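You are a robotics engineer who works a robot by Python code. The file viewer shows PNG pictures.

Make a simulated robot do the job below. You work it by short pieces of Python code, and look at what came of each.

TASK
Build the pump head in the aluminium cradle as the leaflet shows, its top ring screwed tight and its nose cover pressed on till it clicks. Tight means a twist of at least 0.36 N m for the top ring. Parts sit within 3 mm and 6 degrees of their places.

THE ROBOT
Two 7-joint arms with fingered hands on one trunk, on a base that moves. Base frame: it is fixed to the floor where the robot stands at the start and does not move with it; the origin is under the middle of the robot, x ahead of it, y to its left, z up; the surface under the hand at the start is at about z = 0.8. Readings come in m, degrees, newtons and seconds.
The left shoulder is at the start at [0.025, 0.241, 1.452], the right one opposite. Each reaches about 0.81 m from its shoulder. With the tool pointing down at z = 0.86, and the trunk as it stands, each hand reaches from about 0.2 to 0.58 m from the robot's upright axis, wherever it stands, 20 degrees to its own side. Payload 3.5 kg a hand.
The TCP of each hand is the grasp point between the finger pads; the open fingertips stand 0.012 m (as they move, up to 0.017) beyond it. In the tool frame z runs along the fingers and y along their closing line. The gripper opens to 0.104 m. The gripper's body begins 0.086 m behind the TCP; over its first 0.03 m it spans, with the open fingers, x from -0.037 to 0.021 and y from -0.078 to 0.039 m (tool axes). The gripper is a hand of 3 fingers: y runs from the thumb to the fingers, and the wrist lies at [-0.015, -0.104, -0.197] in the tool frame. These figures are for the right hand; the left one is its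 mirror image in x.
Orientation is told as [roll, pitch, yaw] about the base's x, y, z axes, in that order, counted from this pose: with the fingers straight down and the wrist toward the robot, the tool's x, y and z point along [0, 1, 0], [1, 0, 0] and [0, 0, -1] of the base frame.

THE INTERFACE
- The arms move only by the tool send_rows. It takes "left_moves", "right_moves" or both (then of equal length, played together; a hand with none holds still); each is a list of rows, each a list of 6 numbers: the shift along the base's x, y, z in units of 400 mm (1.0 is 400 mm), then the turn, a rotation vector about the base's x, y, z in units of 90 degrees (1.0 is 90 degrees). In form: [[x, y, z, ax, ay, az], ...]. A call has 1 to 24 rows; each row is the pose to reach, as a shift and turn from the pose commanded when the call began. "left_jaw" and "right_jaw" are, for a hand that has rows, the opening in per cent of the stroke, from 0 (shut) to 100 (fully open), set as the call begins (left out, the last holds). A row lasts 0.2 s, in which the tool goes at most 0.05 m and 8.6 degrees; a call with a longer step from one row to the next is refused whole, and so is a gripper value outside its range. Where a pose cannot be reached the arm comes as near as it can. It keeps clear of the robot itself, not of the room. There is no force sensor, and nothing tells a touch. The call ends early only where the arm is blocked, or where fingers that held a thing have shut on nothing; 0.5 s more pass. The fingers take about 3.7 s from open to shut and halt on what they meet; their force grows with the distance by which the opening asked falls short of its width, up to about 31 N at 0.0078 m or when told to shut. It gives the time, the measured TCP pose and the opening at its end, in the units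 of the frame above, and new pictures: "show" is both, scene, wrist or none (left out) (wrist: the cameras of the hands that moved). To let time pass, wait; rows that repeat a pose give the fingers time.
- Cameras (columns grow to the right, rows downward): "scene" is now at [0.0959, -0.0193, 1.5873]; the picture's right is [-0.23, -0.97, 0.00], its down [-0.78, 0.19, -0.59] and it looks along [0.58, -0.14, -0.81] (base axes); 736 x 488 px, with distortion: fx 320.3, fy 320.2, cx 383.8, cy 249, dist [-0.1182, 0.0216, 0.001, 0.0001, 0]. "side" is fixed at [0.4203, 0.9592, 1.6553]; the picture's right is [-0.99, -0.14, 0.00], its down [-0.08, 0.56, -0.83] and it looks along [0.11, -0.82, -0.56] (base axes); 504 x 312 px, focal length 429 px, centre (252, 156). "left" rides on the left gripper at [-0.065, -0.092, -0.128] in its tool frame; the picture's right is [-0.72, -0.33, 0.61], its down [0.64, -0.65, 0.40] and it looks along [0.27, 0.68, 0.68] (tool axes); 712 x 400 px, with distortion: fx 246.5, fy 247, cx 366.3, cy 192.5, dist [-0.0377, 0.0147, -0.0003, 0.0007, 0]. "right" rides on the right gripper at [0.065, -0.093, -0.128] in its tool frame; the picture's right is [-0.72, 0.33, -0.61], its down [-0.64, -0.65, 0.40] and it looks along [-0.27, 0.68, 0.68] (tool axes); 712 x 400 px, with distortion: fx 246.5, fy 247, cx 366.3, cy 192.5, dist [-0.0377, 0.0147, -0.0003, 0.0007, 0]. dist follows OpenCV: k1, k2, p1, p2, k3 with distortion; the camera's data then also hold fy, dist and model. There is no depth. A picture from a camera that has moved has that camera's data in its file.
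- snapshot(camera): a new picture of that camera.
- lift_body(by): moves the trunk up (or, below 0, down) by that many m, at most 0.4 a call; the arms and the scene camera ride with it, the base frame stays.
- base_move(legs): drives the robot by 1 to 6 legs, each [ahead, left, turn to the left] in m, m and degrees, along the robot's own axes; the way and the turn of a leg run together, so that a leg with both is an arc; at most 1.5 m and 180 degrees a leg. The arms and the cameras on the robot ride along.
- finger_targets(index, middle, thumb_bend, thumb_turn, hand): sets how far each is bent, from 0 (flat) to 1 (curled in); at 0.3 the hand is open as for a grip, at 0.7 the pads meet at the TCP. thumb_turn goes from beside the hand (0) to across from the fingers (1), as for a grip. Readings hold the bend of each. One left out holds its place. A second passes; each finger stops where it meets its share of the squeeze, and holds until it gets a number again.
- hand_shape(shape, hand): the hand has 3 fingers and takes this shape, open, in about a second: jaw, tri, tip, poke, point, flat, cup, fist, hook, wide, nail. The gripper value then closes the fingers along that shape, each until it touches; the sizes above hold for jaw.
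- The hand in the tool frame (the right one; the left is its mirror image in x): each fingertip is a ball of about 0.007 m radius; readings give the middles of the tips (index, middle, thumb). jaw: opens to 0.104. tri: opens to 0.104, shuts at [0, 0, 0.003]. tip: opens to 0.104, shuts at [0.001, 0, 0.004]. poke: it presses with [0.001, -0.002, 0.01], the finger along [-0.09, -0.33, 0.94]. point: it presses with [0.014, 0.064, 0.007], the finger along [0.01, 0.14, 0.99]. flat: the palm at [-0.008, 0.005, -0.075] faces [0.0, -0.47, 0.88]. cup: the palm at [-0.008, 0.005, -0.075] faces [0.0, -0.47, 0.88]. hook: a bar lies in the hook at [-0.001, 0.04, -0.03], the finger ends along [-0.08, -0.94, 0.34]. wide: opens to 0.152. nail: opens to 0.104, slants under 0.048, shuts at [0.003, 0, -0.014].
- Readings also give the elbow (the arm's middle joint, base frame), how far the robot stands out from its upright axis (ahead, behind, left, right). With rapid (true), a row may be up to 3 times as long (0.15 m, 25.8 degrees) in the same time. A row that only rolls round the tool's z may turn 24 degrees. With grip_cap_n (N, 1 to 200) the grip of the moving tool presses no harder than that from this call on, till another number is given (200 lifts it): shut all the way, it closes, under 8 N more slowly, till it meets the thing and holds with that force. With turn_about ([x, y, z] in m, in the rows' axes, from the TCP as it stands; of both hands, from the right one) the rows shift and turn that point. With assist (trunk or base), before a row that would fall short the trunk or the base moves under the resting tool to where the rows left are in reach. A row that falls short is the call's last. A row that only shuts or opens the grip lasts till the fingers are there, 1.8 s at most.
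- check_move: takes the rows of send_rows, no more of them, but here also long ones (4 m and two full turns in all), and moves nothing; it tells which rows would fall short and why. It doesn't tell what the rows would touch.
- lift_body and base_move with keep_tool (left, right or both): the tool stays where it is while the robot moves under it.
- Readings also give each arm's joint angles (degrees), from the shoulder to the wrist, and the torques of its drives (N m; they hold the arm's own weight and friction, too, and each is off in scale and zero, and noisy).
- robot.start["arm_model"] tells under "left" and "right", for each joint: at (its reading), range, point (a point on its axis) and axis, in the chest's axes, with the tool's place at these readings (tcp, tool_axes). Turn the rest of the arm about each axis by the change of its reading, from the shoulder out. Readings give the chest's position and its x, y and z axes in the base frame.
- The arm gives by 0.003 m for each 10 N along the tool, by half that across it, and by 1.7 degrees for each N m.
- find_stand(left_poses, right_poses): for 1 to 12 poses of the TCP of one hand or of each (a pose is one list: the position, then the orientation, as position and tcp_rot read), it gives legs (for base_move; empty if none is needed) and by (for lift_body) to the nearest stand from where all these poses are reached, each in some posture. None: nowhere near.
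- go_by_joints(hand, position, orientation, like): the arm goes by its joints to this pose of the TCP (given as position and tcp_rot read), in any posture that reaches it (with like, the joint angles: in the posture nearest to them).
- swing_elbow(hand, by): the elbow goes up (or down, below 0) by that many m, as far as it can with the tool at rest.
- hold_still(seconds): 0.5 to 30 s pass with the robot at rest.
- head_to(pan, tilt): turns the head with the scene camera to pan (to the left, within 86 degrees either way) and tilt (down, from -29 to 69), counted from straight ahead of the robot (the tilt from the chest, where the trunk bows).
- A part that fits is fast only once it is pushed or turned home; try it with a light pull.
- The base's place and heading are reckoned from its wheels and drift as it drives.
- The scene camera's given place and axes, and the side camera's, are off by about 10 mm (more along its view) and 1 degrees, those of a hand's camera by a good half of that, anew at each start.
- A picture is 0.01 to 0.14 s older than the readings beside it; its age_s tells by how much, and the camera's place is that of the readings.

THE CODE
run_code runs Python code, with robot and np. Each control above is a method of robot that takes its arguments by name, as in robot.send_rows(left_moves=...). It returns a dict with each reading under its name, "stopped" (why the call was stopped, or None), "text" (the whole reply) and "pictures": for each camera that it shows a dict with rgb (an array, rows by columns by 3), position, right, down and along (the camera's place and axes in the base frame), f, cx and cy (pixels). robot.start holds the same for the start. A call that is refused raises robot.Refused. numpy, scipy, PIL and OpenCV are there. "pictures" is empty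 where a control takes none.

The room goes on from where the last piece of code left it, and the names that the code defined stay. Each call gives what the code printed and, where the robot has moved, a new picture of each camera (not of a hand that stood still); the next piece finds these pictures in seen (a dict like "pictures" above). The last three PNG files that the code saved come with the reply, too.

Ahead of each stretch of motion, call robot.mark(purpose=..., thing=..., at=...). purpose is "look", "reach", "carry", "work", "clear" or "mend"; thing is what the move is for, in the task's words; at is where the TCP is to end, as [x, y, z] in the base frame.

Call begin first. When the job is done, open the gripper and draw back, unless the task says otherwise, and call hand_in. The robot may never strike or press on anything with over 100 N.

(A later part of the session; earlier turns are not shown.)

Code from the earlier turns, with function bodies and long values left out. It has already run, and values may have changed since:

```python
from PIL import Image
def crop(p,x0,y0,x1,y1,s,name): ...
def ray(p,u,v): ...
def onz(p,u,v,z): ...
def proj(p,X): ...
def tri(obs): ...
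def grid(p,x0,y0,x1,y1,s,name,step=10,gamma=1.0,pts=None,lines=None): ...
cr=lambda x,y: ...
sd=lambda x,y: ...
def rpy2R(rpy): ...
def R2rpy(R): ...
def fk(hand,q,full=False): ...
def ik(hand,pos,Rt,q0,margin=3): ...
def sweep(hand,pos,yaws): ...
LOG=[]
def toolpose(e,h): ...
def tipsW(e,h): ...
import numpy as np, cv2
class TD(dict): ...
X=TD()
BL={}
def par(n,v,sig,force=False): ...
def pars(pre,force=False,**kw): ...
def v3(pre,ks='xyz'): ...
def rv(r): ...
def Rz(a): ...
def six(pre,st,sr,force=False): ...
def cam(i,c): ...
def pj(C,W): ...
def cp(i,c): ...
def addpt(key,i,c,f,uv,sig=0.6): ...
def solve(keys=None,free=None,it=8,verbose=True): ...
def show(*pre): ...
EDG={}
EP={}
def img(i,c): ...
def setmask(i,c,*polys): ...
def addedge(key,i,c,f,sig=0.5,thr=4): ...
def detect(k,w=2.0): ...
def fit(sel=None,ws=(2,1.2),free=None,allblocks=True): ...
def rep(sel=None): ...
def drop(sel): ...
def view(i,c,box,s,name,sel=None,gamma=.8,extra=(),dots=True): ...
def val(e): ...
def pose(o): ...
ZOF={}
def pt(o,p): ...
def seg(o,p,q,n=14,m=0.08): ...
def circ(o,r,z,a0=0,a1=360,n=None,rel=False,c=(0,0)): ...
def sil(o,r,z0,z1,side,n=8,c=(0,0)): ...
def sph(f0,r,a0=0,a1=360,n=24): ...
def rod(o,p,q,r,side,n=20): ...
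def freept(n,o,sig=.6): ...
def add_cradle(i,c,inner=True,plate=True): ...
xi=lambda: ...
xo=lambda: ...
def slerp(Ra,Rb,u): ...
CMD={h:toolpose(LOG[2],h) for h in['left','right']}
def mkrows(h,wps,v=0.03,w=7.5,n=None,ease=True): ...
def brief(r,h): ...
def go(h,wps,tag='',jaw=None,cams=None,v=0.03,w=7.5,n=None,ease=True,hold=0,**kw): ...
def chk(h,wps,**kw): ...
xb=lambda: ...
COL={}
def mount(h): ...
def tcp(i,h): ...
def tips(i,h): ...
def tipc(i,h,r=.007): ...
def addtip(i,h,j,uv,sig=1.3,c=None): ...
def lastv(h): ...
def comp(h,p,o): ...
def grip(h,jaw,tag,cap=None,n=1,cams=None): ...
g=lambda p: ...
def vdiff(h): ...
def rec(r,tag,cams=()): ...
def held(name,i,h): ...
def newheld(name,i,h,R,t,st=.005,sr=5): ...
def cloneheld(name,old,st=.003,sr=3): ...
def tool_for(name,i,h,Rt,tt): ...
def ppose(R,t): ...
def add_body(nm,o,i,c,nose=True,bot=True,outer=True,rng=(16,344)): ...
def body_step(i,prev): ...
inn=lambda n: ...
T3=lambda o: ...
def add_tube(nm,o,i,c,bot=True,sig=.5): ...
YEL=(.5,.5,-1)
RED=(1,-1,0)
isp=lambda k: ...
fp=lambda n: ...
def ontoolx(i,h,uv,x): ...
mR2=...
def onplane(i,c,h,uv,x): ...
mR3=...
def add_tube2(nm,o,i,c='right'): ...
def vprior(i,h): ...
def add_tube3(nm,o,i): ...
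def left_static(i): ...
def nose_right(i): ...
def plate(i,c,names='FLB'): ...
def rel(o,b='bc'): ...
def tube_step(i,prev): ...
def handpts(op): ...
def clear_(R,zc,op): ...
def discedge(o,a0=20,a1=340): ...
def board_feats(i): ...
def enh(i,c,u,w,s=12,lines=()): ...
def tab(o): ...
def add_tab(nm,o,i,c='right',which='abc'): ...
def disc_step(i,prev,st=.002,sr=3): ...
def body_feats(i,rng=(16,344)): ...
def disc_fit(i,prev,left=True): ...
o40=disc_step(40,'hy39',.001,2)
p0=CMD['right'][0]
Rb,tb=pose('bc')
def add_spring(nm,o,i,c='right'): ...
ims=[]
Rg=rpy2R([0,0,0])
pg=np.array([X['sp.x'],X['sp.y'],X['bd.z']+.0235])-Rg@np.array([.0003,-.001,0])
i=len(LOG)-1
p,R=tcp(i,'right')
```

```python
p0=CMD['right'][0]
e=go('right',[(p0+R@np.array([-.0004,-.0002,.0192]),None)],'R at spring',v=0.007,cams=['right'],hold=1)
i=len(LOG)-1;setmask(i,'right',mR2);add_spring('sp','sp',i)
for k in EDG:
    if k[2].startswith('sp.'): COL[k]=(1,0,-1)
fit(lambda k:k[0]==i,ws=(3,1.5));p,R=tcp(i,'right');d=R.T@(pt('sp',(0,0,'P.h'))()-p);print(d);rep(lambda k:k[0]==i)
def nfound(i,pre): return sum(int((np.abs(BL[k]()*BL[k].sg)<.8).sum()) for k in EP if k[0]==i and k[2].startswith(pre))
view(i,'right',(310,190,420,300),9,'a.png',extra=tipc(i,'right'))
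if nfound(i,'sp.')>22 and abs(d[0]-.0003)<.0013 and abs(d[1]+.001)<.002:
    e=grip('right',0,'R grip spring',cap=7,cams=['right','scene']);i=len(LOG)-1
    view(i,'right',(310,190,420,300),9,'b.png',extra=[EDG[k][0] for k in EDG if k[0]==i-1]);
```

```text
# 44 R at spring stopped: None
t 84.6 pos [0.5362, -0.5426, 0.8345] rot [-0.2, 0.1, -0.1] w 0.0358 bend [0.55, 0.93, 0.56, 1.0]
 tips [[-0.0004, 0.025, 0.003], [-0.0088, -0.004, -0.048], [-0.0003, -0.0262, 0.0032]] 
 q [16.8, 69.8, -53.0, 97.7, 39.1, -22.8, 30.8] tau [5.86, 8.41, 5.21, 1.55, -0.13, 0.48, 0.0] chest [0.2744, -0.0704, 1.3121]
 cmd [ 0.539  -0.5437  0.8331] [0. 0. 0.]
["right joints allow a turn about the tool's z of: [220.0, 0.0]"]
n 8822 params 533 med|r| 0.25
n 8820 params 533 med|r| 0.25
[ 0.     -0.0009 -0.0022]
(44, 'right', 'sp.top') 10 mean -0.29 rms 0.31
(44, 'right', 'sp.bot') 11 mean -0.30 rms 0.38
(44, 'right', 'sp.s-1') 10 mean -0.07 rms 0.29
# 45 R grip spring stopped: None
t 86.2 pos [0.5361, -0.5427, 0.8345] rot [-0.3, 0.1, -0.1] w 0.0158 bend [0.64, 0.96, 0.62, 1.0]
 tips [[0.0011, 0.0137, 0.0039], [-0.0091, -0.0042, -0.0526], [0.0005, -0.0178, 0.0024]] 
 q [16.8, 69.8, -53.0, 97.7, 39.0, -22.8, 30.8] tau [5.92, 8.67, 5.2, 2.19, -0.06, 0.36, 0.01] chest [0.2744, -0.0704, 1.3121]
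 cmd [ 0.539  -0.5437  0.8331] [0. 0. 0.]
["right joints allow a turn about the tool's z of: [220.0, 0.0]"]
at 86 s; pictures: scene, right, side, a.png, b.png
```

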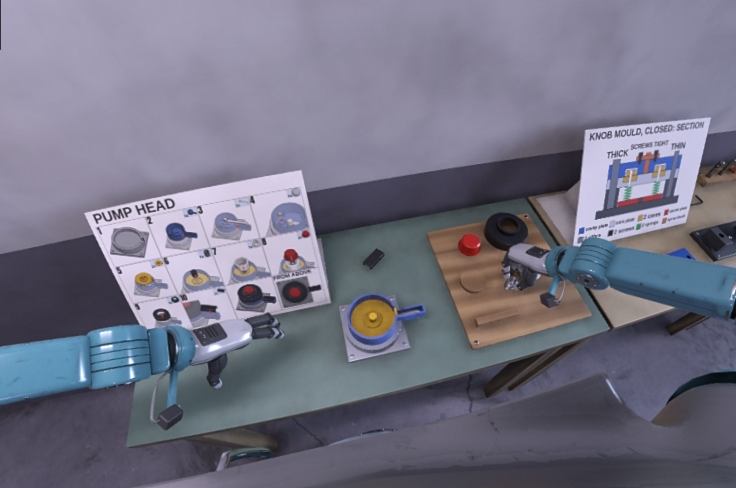

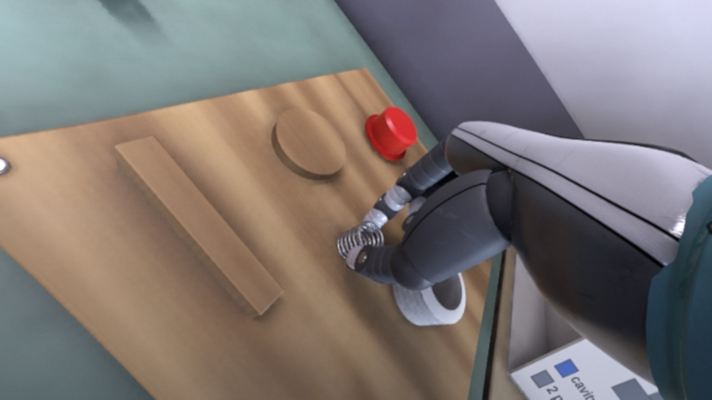

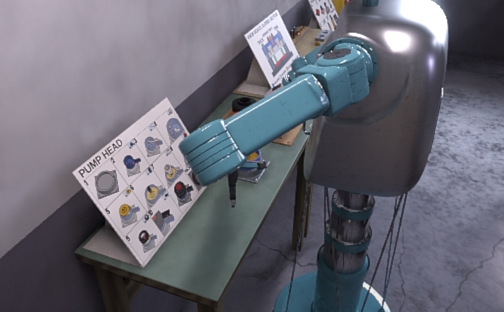

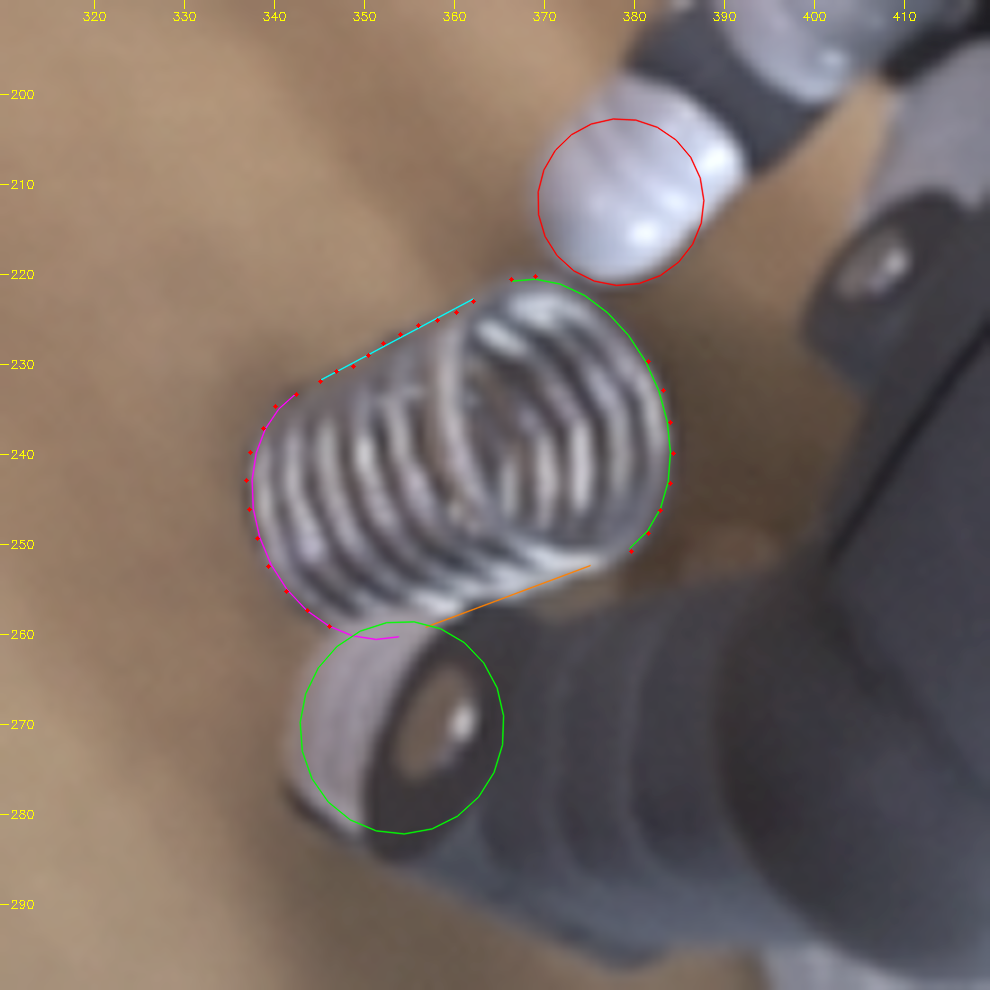

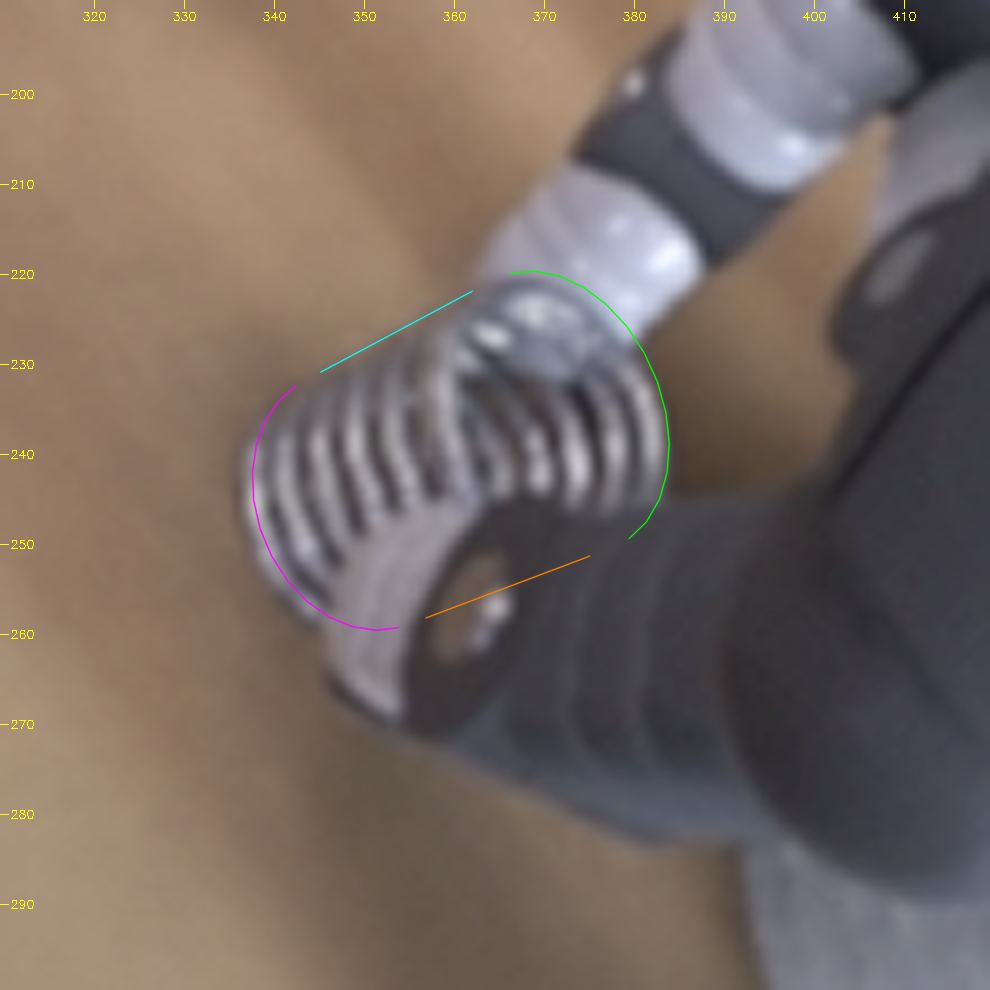

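```python
newheld('hs45',45,'right',*pose('sp'))
Ry,ty=pose('ys');tg=tool_for('hs45',45,'right',np.eye(3),ty+[0,0,.024]);tg=(tg[0]+[.0022,0,-.0003],CMD['right'][1]);p0=CMD['right'][0]
robot.mark(purpose='carry',thing='spring onto the disc pin',at=[float(tg[0][0]),float(tg[0][1]),float(tg[0][2]-.024)])
e=go('right',[(p0+[0,.002,.022],None),([.555,-.45,.895],None),(tg[0]+[-.006,-.03,.016],None),tg],'R spring over pin',cams=['right','scene','left'],v=0.03,hold=1)
i=len(LOG)-1
def spring_step(i,prev,st=.0015,sr=5):
    nm='hs%d'%i;cloneheld(nm,prev,st,sr);o=held(nm,i,'right');setmask(i,'right',[(712,165),(600,135),(470,115),(440,135),(400,172),(370,206),(360,221),(372,220),(381,228),(400,213),(400,241),(384,244),(362,243),(345,254),(345,266),(380,285),(400,285),(415,291),(432,286),(508,250),(540,315),(650,400),(712,400)])
    add_spring(nm,o,i);body_feats(i);left_static(i);drop(lambda k:k[0]==i and k[2]=='bc.inL')
    addedge('bc.in',i,'right',circ('bc','B.ri','B.h',70,130));addedge('bc.top2',i,'right',circ('bc','B.ro','B.h',70,130));addedge('ys.r',i,'right',discedge('ys',80,150),sig=.5);COL[i,'right','ys.r']=YEL
    addedge(nm+'.bot',i,'left',circ(o,'P.ro',0,-85,85,14,rel=True))
    for s_ in(-1,1): addedge(nm+'.s%d'%s_,i,'left',sil(o,'P.ro',0,.012,s_,6))
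    for k in EDG:
        if k[2].startswith(nm): COL[k]=YEL
    return o
o46=spring_step(i,'hs45')
fit(lambda k:k[0]==i,ws=(2.5,1.5,1.2));print(rel(o46,'ys'));show('hs46')
view(i,'right',(300,190,410,300),9,'a.png',extra=[circ('ys','Y.pr',0)]);view(i,'left',(330,20,420,110),11,'b.png',extra=[circ('ys','Y.pr','Y.ph'),circ(o46,'P.ro','P.h')]);
```

```text
# 46 R spring over pin stopped: None
t 89.6 pos [0.5997, -0.2205, 0.8929] rot [-0.3, 0.1, -0.1] w 0.0134 bend [0.64, 1.0, 0.63, 1.0]
 tips [[0.0, 0.0146, 0.0049], [-0.0099, -0.0017, -0.0585], [0.0005, -0.0178, 0.0024]] 
 q [24.6, 26.2, -61.2, 117.2, 2.7, -79.6, 51.9] tau [6.91, -0.6, 3.29, 4.33, -0.47, 0.36, -0.01] chest [0.2743, -0.0704, 1.3126]
 cmd [ 0.6024 -0.2203  0.893 ] [0. 0. 0.]
["right joints allow a turn about the tool's z of: [70.0, -230.0]"]
n 9030 params 551 med|r| 0.25
n 9027 params 551 med|r| 0.25
n 9028 params 551 med|r| 0.25
(array([-0.5, -1.1, 22.5]), array([104.32,  -1.7 ,  -1.79]))
hs46 x=-0.93(0.31) y=0.74(0.29) z=-0.76(0.65) a=0.79(3.58) b=2.14(3.81) c=-0.56(3.50)
at 90 s; pictures: scene, right, side, a.png, b.png
```

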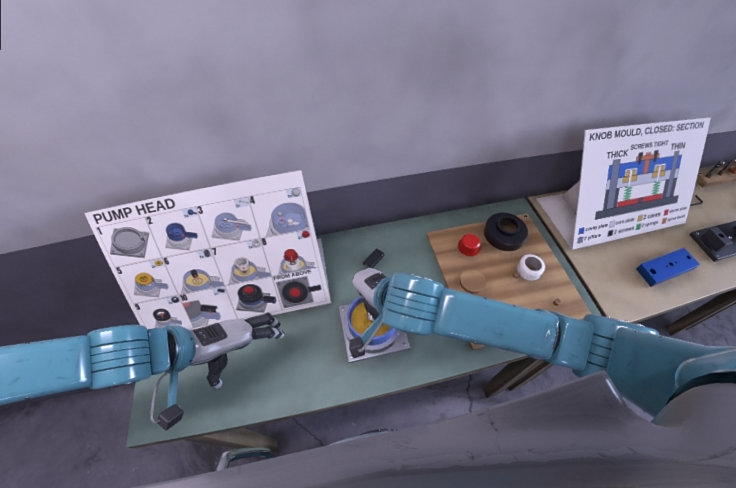

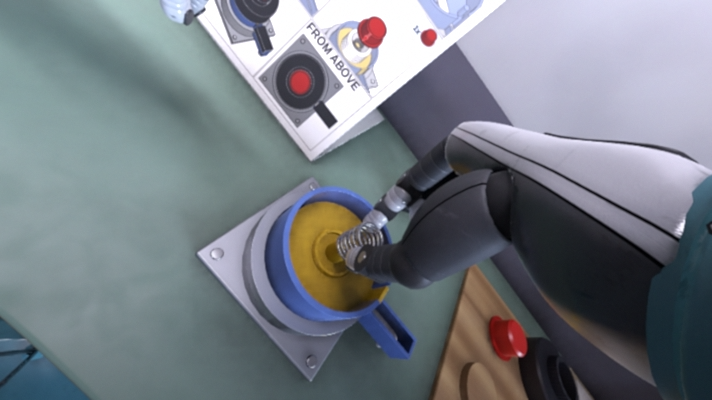

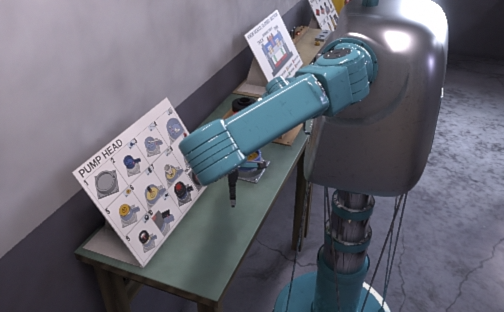

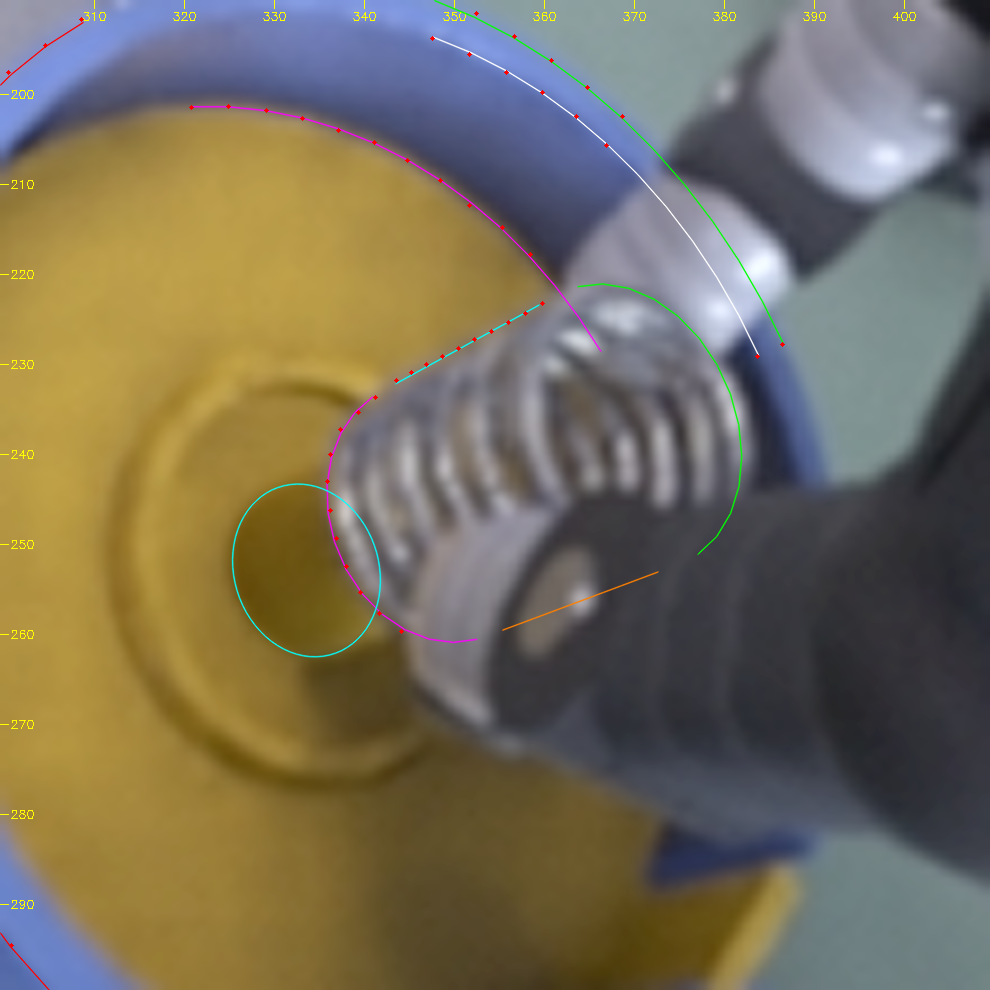

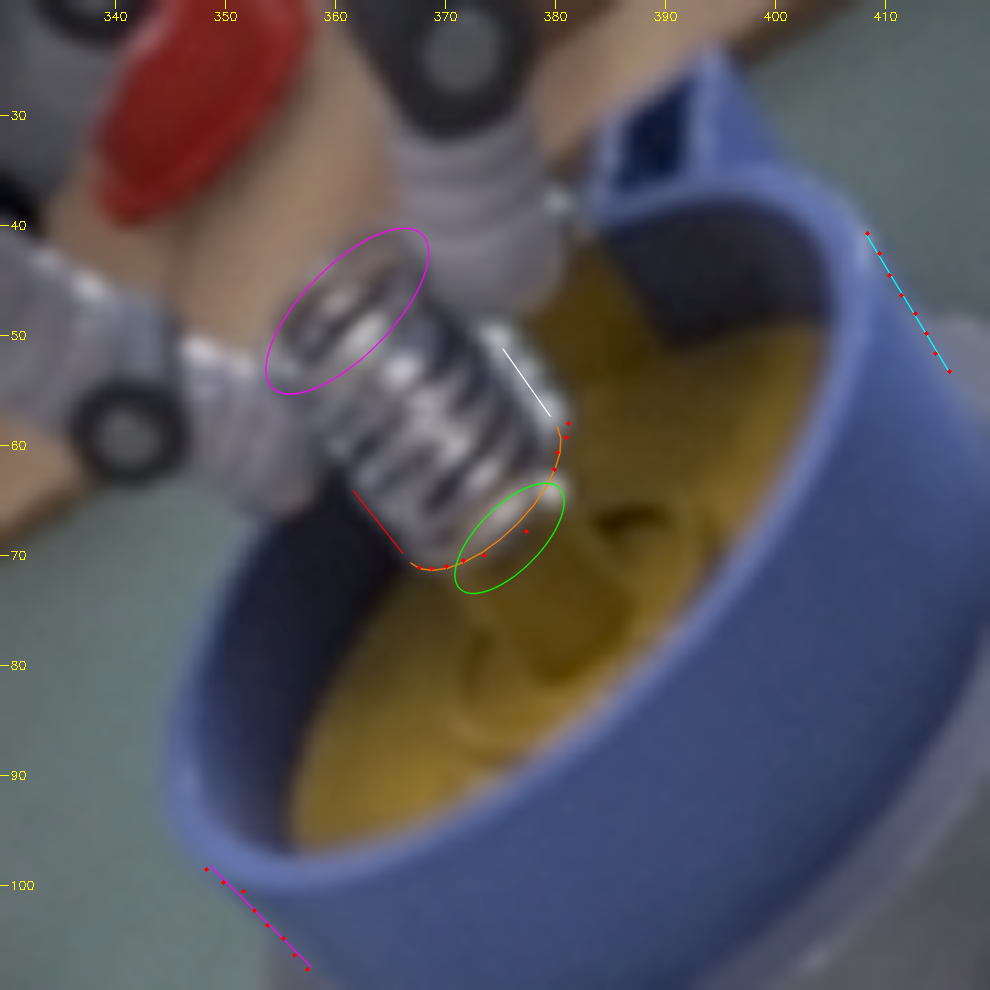

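```python
p0=CMD['right'][0];Rb,tb=pose('bc')
e=go('right',[(p0+Rb@np.array([.0005,.0013,-.002]),None),(p0+Rb@np.array([.0005,.0011,-.011]),None)],'R spring on pin',cams=['right','left'],v=0.0025)
i=len(LOG)-1;o47=spring_step(i,'hs46',.001,3);COL.pop((i,'right','hs47.top'))
fit(lambda k:k[0]==i,ws=(2.5,1.5,1.2));print(rel(o47,'ys'));show('hs47')
view(i,'right',(300,190,410,300),9,'a.png',extra=[circ('ys','Y.pr',0)]);view(i,'left',(330,20,420,110),11,'b.png',extra=[circ(o47,'P.ro','P.h')]);
```

```text
# 47 R spring on pin stopped: None
t 91.2 pos [0.6021, -0.2209, 0.8804] rot [-0.3, 0.1, -0.1] w 0.0142 bend [0.64, 1.0, 0.62, 1.0]
 tips [[0.0, 0.0146, 0.0049], [-0.0099, -0.0017, -0.0585], [0.0005, -0.0178, 0.0024]] 
 q [24.0, 26.1, -61.5, 115.3, 2.0, -77.5, 52.0] tau [7.09, 0.23, 3.96, 4.36, -0.29, 0.41, -0.04] chest [0.2743, -0.0704, 1.3126]
 cmd [ 0.6033 -0.2211  0.882 ] [0. 0. 0.]
["right joints allow a turn about the tool's z of: [70.0, -230.0]"]
n 9257 params 569 med|r| 0.25
n 9257 params 569 med|r| 0.25
n 9254 params 569 med|r| 0.25
(array([ 0.1,  0.3, 11.8]), array([104.29,   1.87,  -0.74]))
hs47 x=0.09(0.23) y=0.37(0.26) z=-0.26(0.49) a=-2.27(2.09) b=-2.86(1.99) c=-0.27(2.11)
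at 91 s; pictures: scene, right, side, a.png, b.png
```

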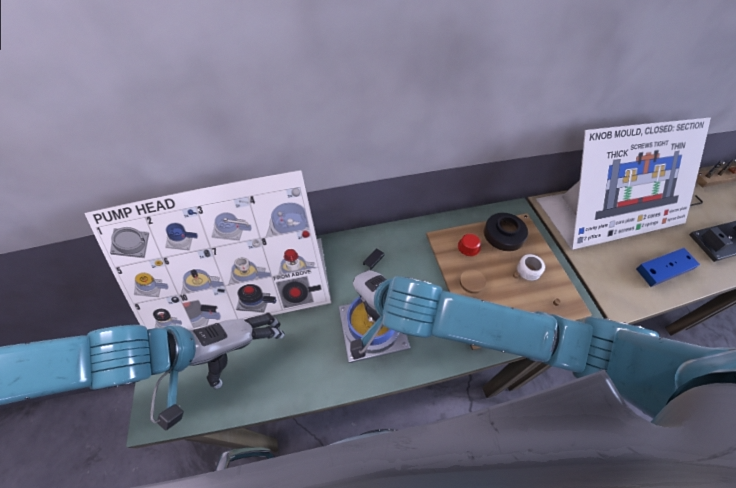

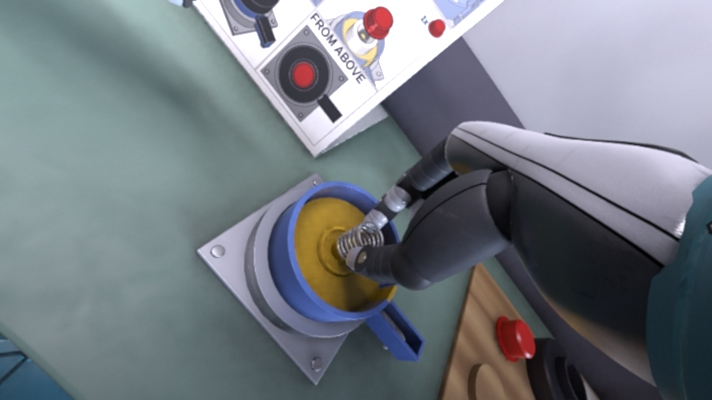

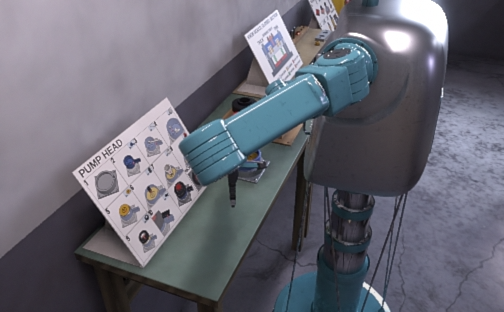

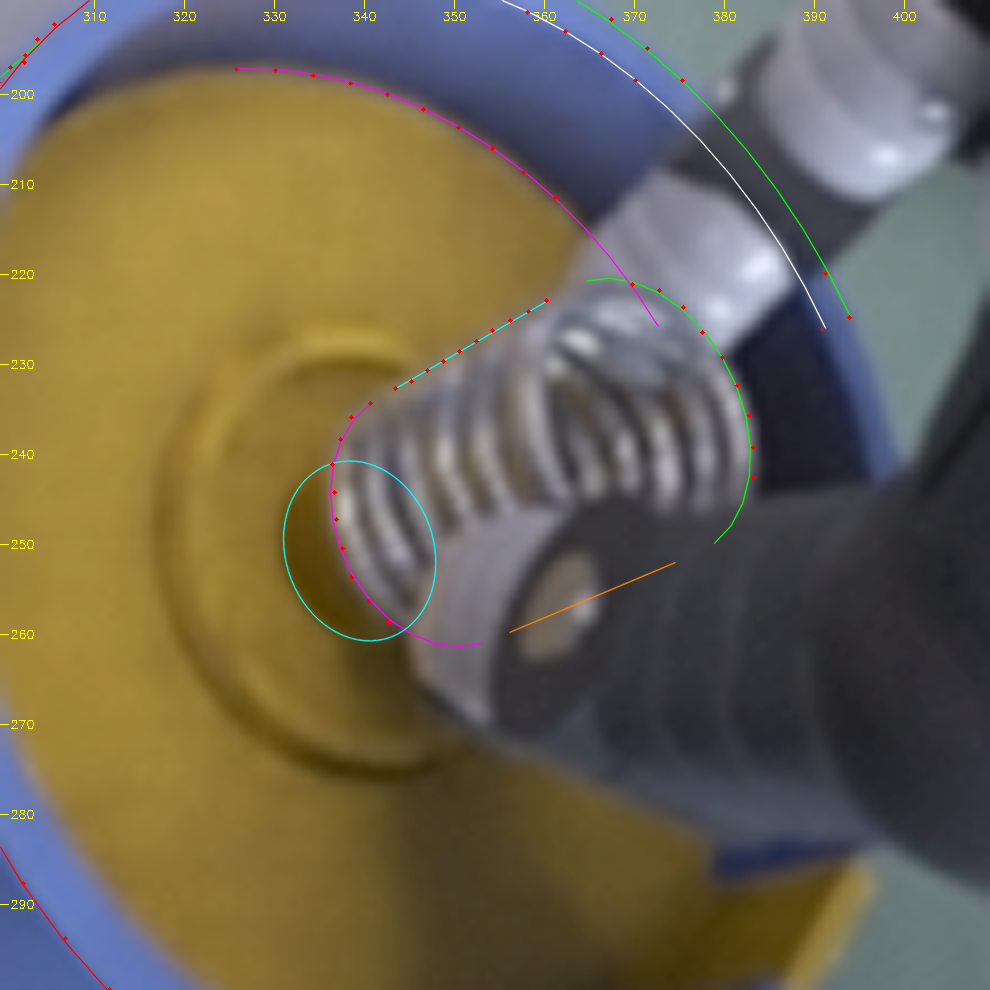

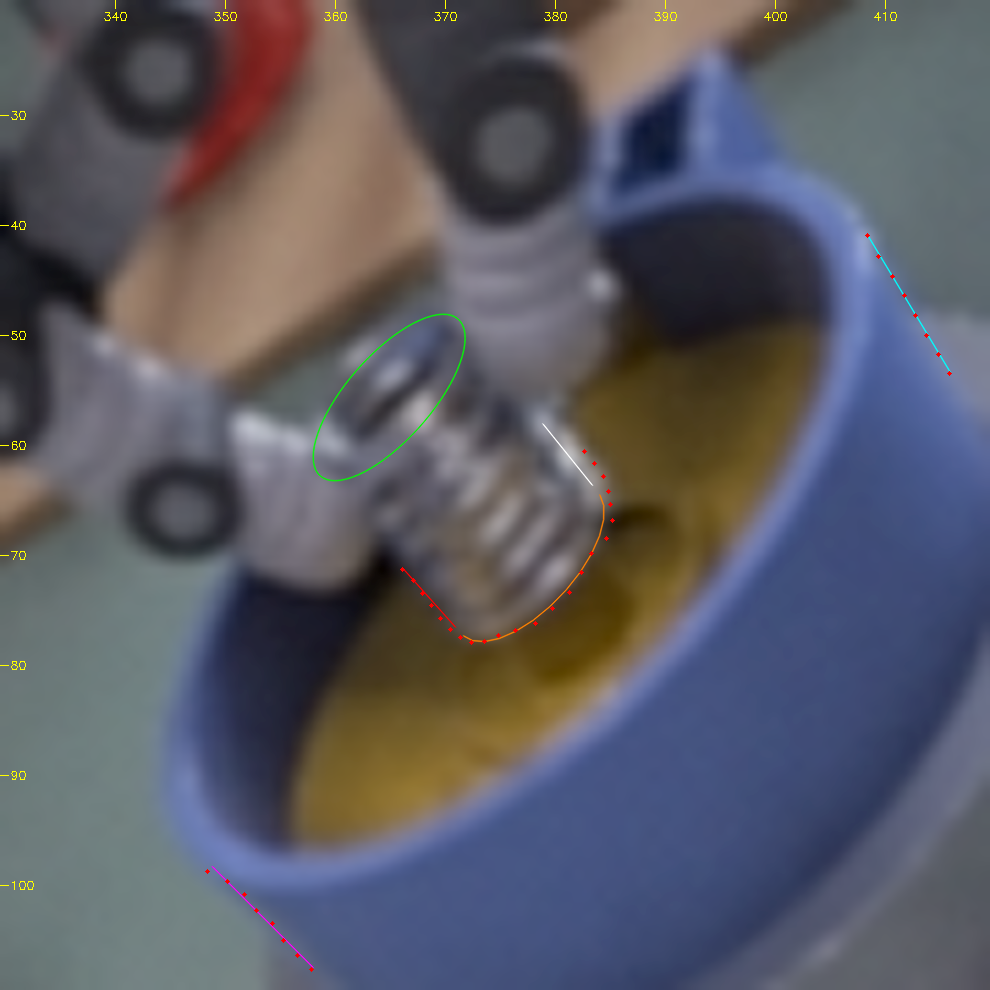

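```python
p0=CMD['right'][0]
e=go('right',[(p0+[0,0,-.011],None)],'R spring down',cams=[],v=0.004)
robot.mark(purpose='clear',thing='spring',at=[0.603,-0.221,0.90])
e=grip('right',31,'R release spring',cams=[])
p0=CMD['right'][0]
e=go('right',[(p0+[0,0,.03],None)],'R out',cams=['right','left'],v=0.02)
i=len(LOG)-1
ex=[circ('ys','P.ro',0),circ('ys','P.ro','P.h')]
view(i,'right',(290,190,400,300),8,'a.png',extra=ex);view(i,'left',(330,20,420,110),9,'b.png',extra=ex);
```

```text
# 48 R spring down stopped: None
t 92.3 pos [0.602, -0.2212, 0.8713] rot [-0.2, 0.1, -0.1] w 0.0142 bend [0.64, 1.0, 0.62, 1.0]
 tips [[0.0, 0.0146, 0.0049], [-0.0099, -0.0017, -0.0585], [0.0005, -0.0178, 0.0024]] 
 q [23.3, 26.1, -61.7, 113.5, 1.2, -75.4, 52.3] tau [7.31, -0.69, 3.25, 4.24, -0.46, 0.31, 0.01] chest [0.2743, -0.0704, 1.3125]
 cmd [ 0.6033 -0.2211  0.871 ] [0. 0. 0.]
["right joints allow a turn about the tool's z of: [70.0, -230.0]"]
# 49 R release spring stopped: None
t 93.8 pos [0.6021, -0.2212, 0.8715] rot [-0.2, 0.1, -0.1] w 0.0328 bend [0.57, 0.94, 0.58, 1.0]
 tips [[0.0001, 0.024, 0.0026], [-0.0087, -0.0033, -0.0478], [0.0009, -0.0239, 0.0032]] 
 q [23.3, 26.1, -61.7, 113.5, 1.2, -75.4, 52.3] tau [7.64, -0.19, 3.55, 4.09, -0.38, 0.31, 0.0] chest [0.2743, -0.0704, 1.3125]
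 cmd [ 0.6033 -0.2211  0.871 ] [0. 0. 0.]
["right joints allow a turn about the tool's z of: [70.0, -230.0]"]
# 50 R out stopped: None
t 94.8 pos [0.6017, -0.2219, 0.9013] rot [-0.2, 0.0, -0.1] w 0.0328 bend [0.57, 0.93, 0.58, 1.0]
 tips [[0.0001, 0.024, 0.0026], [-0.0088, -0.0026, -0.0474], [0.0009, -0.0239, 0.0032]] 
 q [24.9, 26.1, -60.1, 118.3, 3.6, -81.0, 51.0] tau [7.92, -0.59, 3.76, 4.31, -0.31, 0.21, -0.08] chest [0.2744, -0.0704, 1.3125]
 cmd [ 0.6033 -0.2211  0.901 ] [0. 0. 0.]
["right joints allow a turn about the tool's z of: [60.0, -240.0]"]
at 95 s; pictures: scene, right, side, a.png, b.png
```

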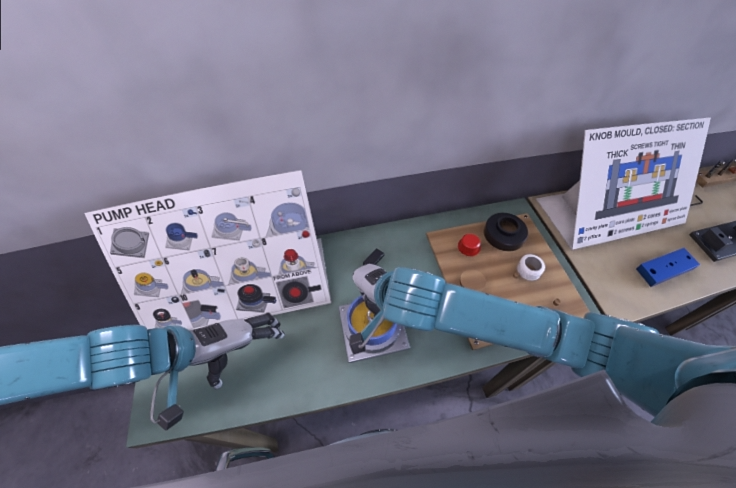

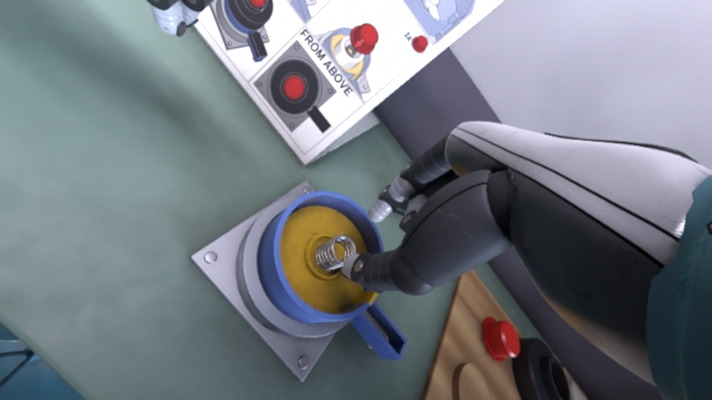

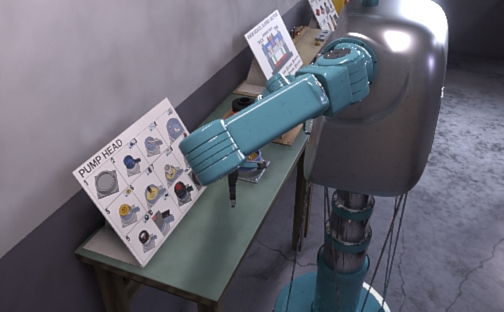

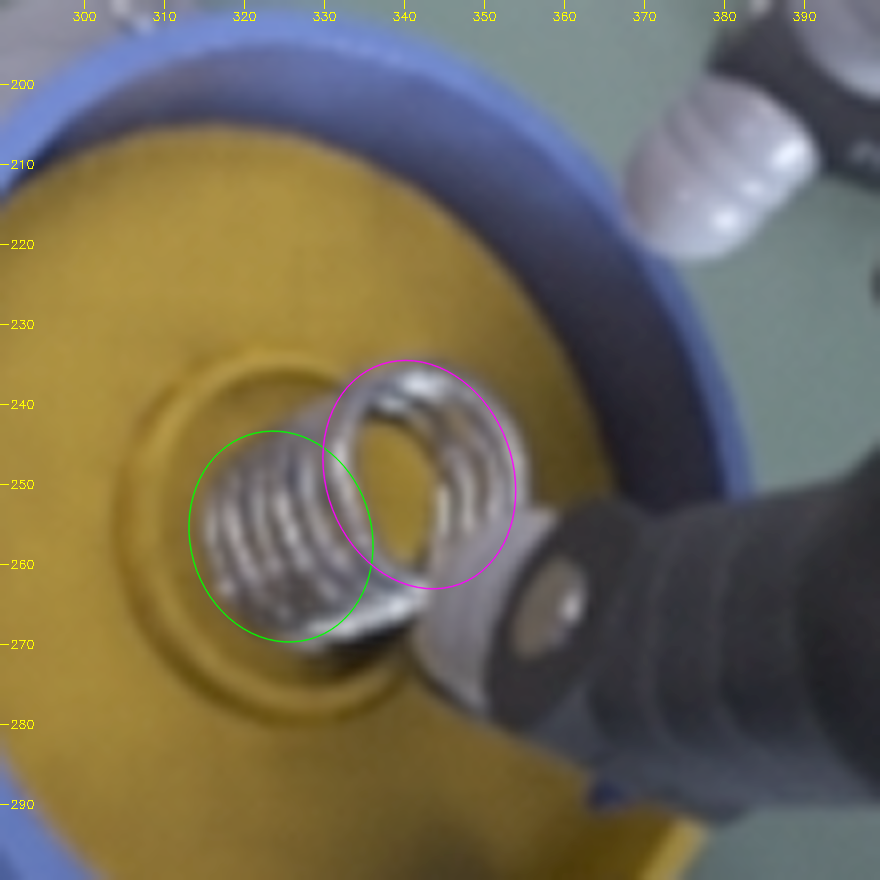

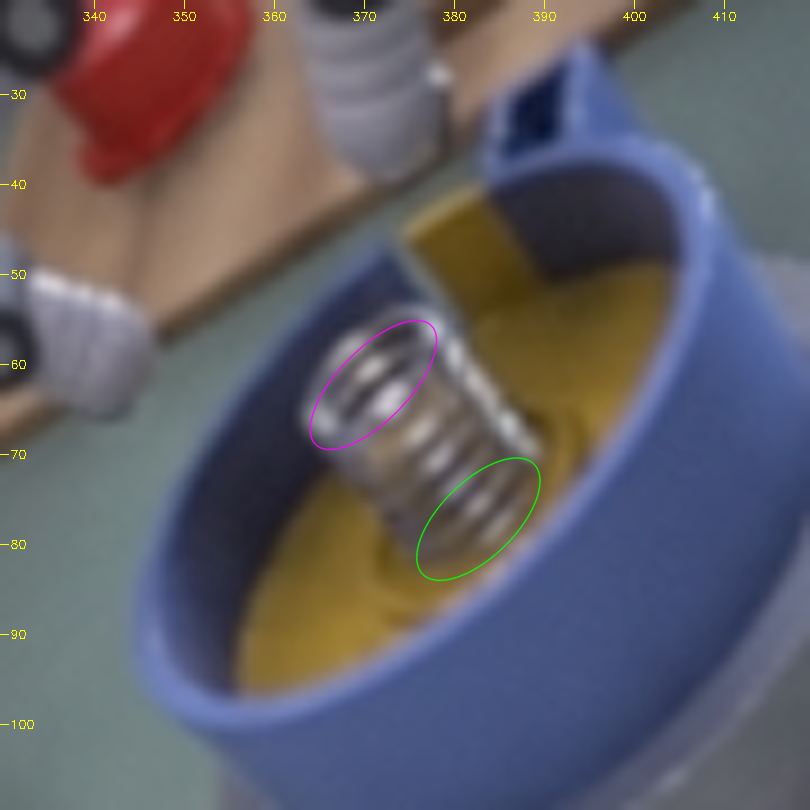

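```python
Rg=rpy2R([0,0,8]);pg=np.array([X['sl.x'],X['sl.y'],X['bd.z']+.0275])-Rg@np.array([-.0015,-.0008,0])
robot.mark(purpose='reach',thing='white sleeve',at=list(map(float,pg)))
r=robot.hand_shape(shape='jaw',hand='right');brief(r,'right')
e=go('right',[([.59,-.31,.903],None),(pg+[.008,.035,.042],Rg),(pg+[.0018,0,.02],Rg)],'R above sleeve',jaw=70,v=0.04,cams=['right','scene','left'],hold=1)
i=len(LOG)-1
def add_sleeve(nm,o,i,c='right',inner=True):
    if inner: addedge(nm+'.in',i,c,circ(o,'S.ri','S.h',n=36,rel=True))
    addedge(nm+'.top',i,c,circ(o,'S.ro','S.h',95,265,18,rel=True));addedge(nm+'.bot',i,c,circ(o,'S.ro',0,-80,80,18,rel=True))
    for s_ in(-1,1): addedge(nm+'.s%d'%s_,i,c,sil(o,'S.ro',0,'S.h',s_,10))
add_sleeve('sl','sl',i)
view(i,'right',(280,160,450,340),6,'a.png',extra=tipc(i,'right'));view(i,'scene',(335,280,435,365),8,'b.png',extra=ex);
```

```text
t 95.7 pos [0.6017, -0.2217, 0.9011] rot [-0.3, 0.1, -0.1] w 0.0985 bend [0.31, 0.36, 0.3, 0.97]
 tips [[0.0053, 0.0559, 0.0033], [-0.0109, 0.0514, 0.0053], [-0.0002, -0.0599, 0.0018]] 
 q [24.9, 26.1, -60.1, 118.3, 3.6, -81.0, 51.0] tau [7.37, -0.27, 4.1, 4.65, -0.39, 0.28, -0.02] chest [0.2743, -0.0704, 1.3125]
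 cmd [ 0.6033 -0.2211  0.901 ] [0. 0. 0.]
# 51 R above sleeve stopped: None
t 98.6 pos [0.5439, -0.6138, 0.8575] rot [0.0, -0.1, 8.0] w 0.0727 bend [0.42, 0.42, 0.42, 0.99]
 tips [[0.0056, 0.0428, 0.0034], [-0.0114, 0.0437, 0.0035], [0.0, -0.0438, 0.0032]] 
 q [25.2, 72.0, -54.8, 82.9, 97.1, -22.8, -31.9] tau [6.78, 9.98, 5.38, 0.81, 0.18, 0.36, 0.06] chest [0.2743, -0.0704, 1.3125]
 cmd [ 0.5472 -0.6132  0.8578] [0. 0. 8.]
["right joints allow a turn about the tool's z of: [0.0, 0.0]"]
at 99 s; pictures: scene, right, side, a.png, b.png
```

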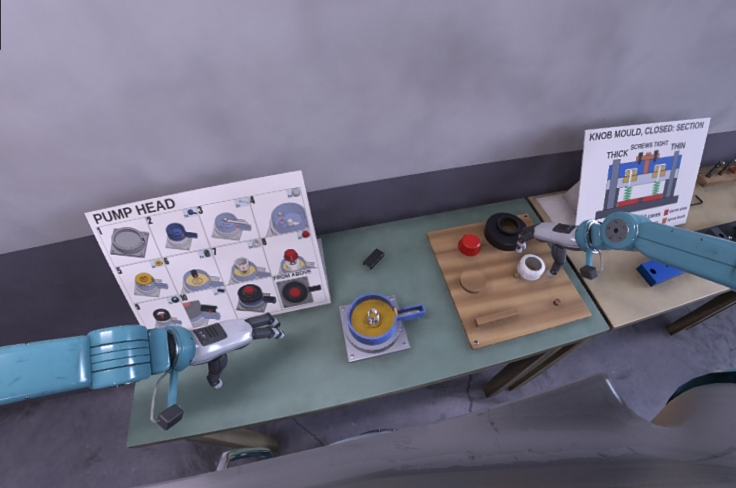

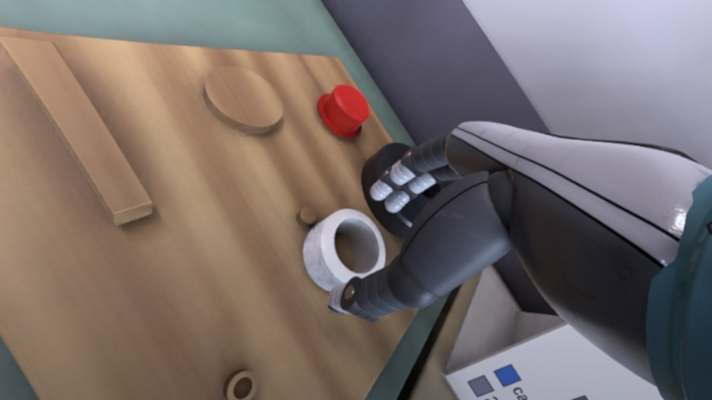

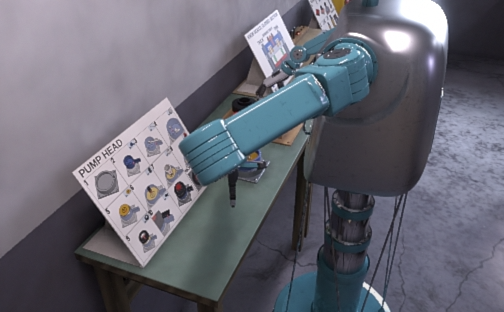

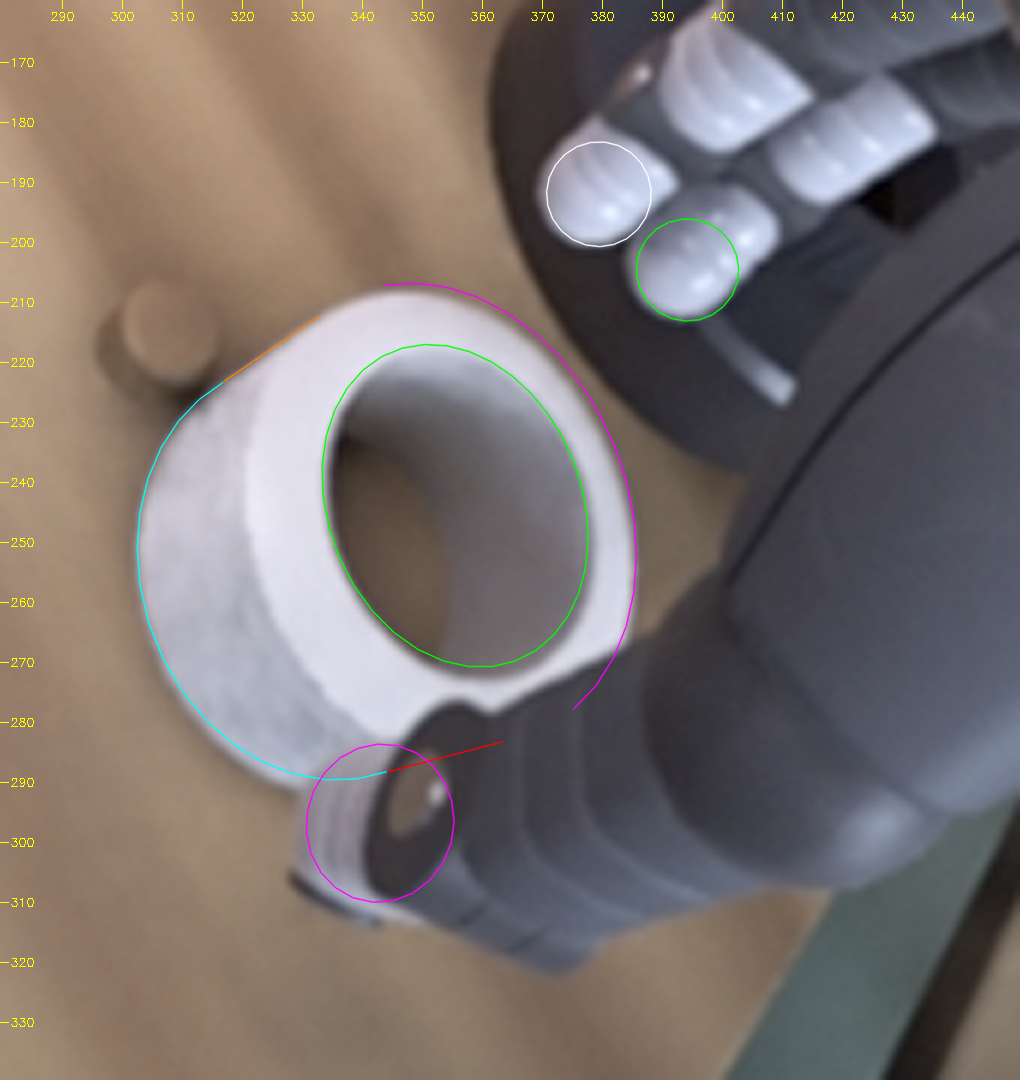

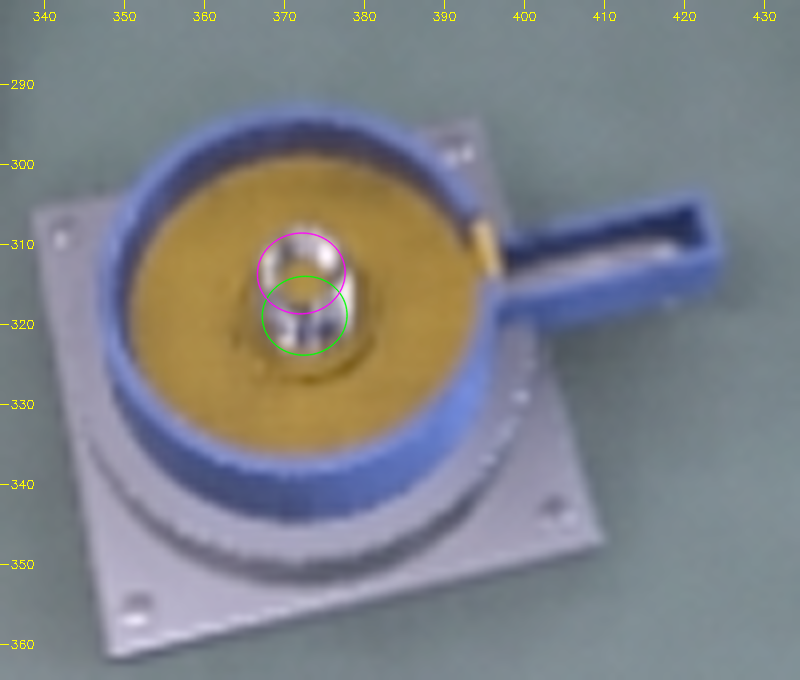

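```python
mR6=[(712,165),(600,135),(470,115),(440,130),(392,160),(366,188),(380,215),(410,215),(398,250),(384,265),(360,274),(345,276),(326,290),(325,310),(372,326),(420,310),(445,292),(508,250),(540,315),(650,400),(712,400)]
def red_feats(i):
    addedge('re.top',i,'right',circ('re','E.r','E.h',100,260,18,rel=True));addedge('re.bot',i,'right',circ('re','E.rf',0,-85,85,18,rel=True));COL[i,'right','re.top']=COL[i,'right','re.bot']=RED
setmask(51,'right',mR6);red_feats(51);red_feats(44);red_feats(43);addedge('ri.bot',51,'right',circ('ri','G.ro',0,-70,40,24,rel=True))
fit(lambda k:k[0] in(43,44,51),ws=(3,1.5,1.2));p,R=tcp(51,'right');d=R.T@(pt('sl',(0,0,'S.h'))()-p);print(d);show('sl','S','re','E')
p0=CMD['right'][0];dd=d-np.array([-.0015,-.0008,-.003])
e=go('right',[(p0+R@(dd*[1,1,.3]),None),(p0+R@dd,None)],'R at sleeve',v=0.007,cams=['right'],hold=1)
i=len(LOG)-1;setmask(i,'right',mR6);add_sleeve('sl','sl',i);red_feats(i)
fit(lambda k:k[0]==i,ws=(3,1.5));p,R=tcp(i,'right');d=R.T@(pt('sl',(0,0,'S.h'))()-p);print(d,nfound(i,'sl.'))
view(i,'right',(290,160,450,330),6,'a.png',extra=tipc(i,'right'))
if nfound(i,'sl.')>45 and abs(d[0]+.0015)<.002 and abs(d[1]+.001)<.0025:
    e=grip('right',0,'R grip sleeve',cap=8,cams=['right','scene']);i=len(LOG)-1
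    view(i,'right',(290,160,450,330),6,'b.png',extra=[EDG[k][0] for k in EDG if k[0]==i-1]);
```

```text
n 9447 params 575 med|r| 0.25
n 9446 params 575 med|r| 0.25
n 9442 params 575 med|r| 0.25
[-0.001  -0.0012  0.0156]
sl x=544.69(0.29) y=-614.85(0.27)
S ri=19.92(0.06) ro=28.17(0.12) h=30.34(0.24)
re x=672.44(0.31) y=-527.06(0.23)
E r=20.95(0.23) rf=27.69(0.14) h=27.60(0.26) hf=3.00(0.00)
# 52 R at sleeve stopped: None
t 99.7 pos [0.5461, -0.612, 0.8377] rot [0.0, 0.0, 8.0] w 0.0727 bend [0.42, 0.42, 0.42, 0.99]
 tips [[0.0056, 0.0428, 0.0034], [-0.0114, 0.0437, 0.0035], [0.0, -0.0438, 0.0032]] 
 q [24.2, 69.1, -54.4, 79.7, 98.1, -22.1, -35.0] tau [6.78, 9.88, 5.55, 1.07, 0.07, 0.38, -0.01] chest [0.2743, -0.0704, 1.3125]
 cmd [ 0.5468 -0.6126  0.8392] [0. 0. 8.]
["right joints allow a turn about the tool's z of: [0.0, -70.0]"]
n 9535 params 581 med|r| 0.25
n 9532 params 581 med|r| 0.25
[-0.0026 -0.0018 -0.0031] 51
# 53 R grip sleeve stopped: None
t 101.3 pos [0.546, -0.6122, 0.8379] rot [0.0, 0.0, 8.0] w 0.0513 bend [0.51, 0.5, 0.5, 1.0]
 tips [[0.0057, 0.0321, 0.0039], [-0.0118, 0.0337, 0.0044], [-0.0001, -0.0338, 0.0023]] 
 q [24.3, 69.2, -54.5, 79.8, 98.0, -22.1, -34.9] tau [7.2, 9.73, 5.54, 1.36, 0.19, 0.36, -0.04] chest [0.2743, -0.0704, 1.3125]
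 cmd [ 0.5468 -0.6126  0.8392] [0. 0. 8.]
["right joints allow a turn about the tool's z of: [0.0, -70.0]"]
at 101 s; pictures: scene, right, side, a.png, b.png
```

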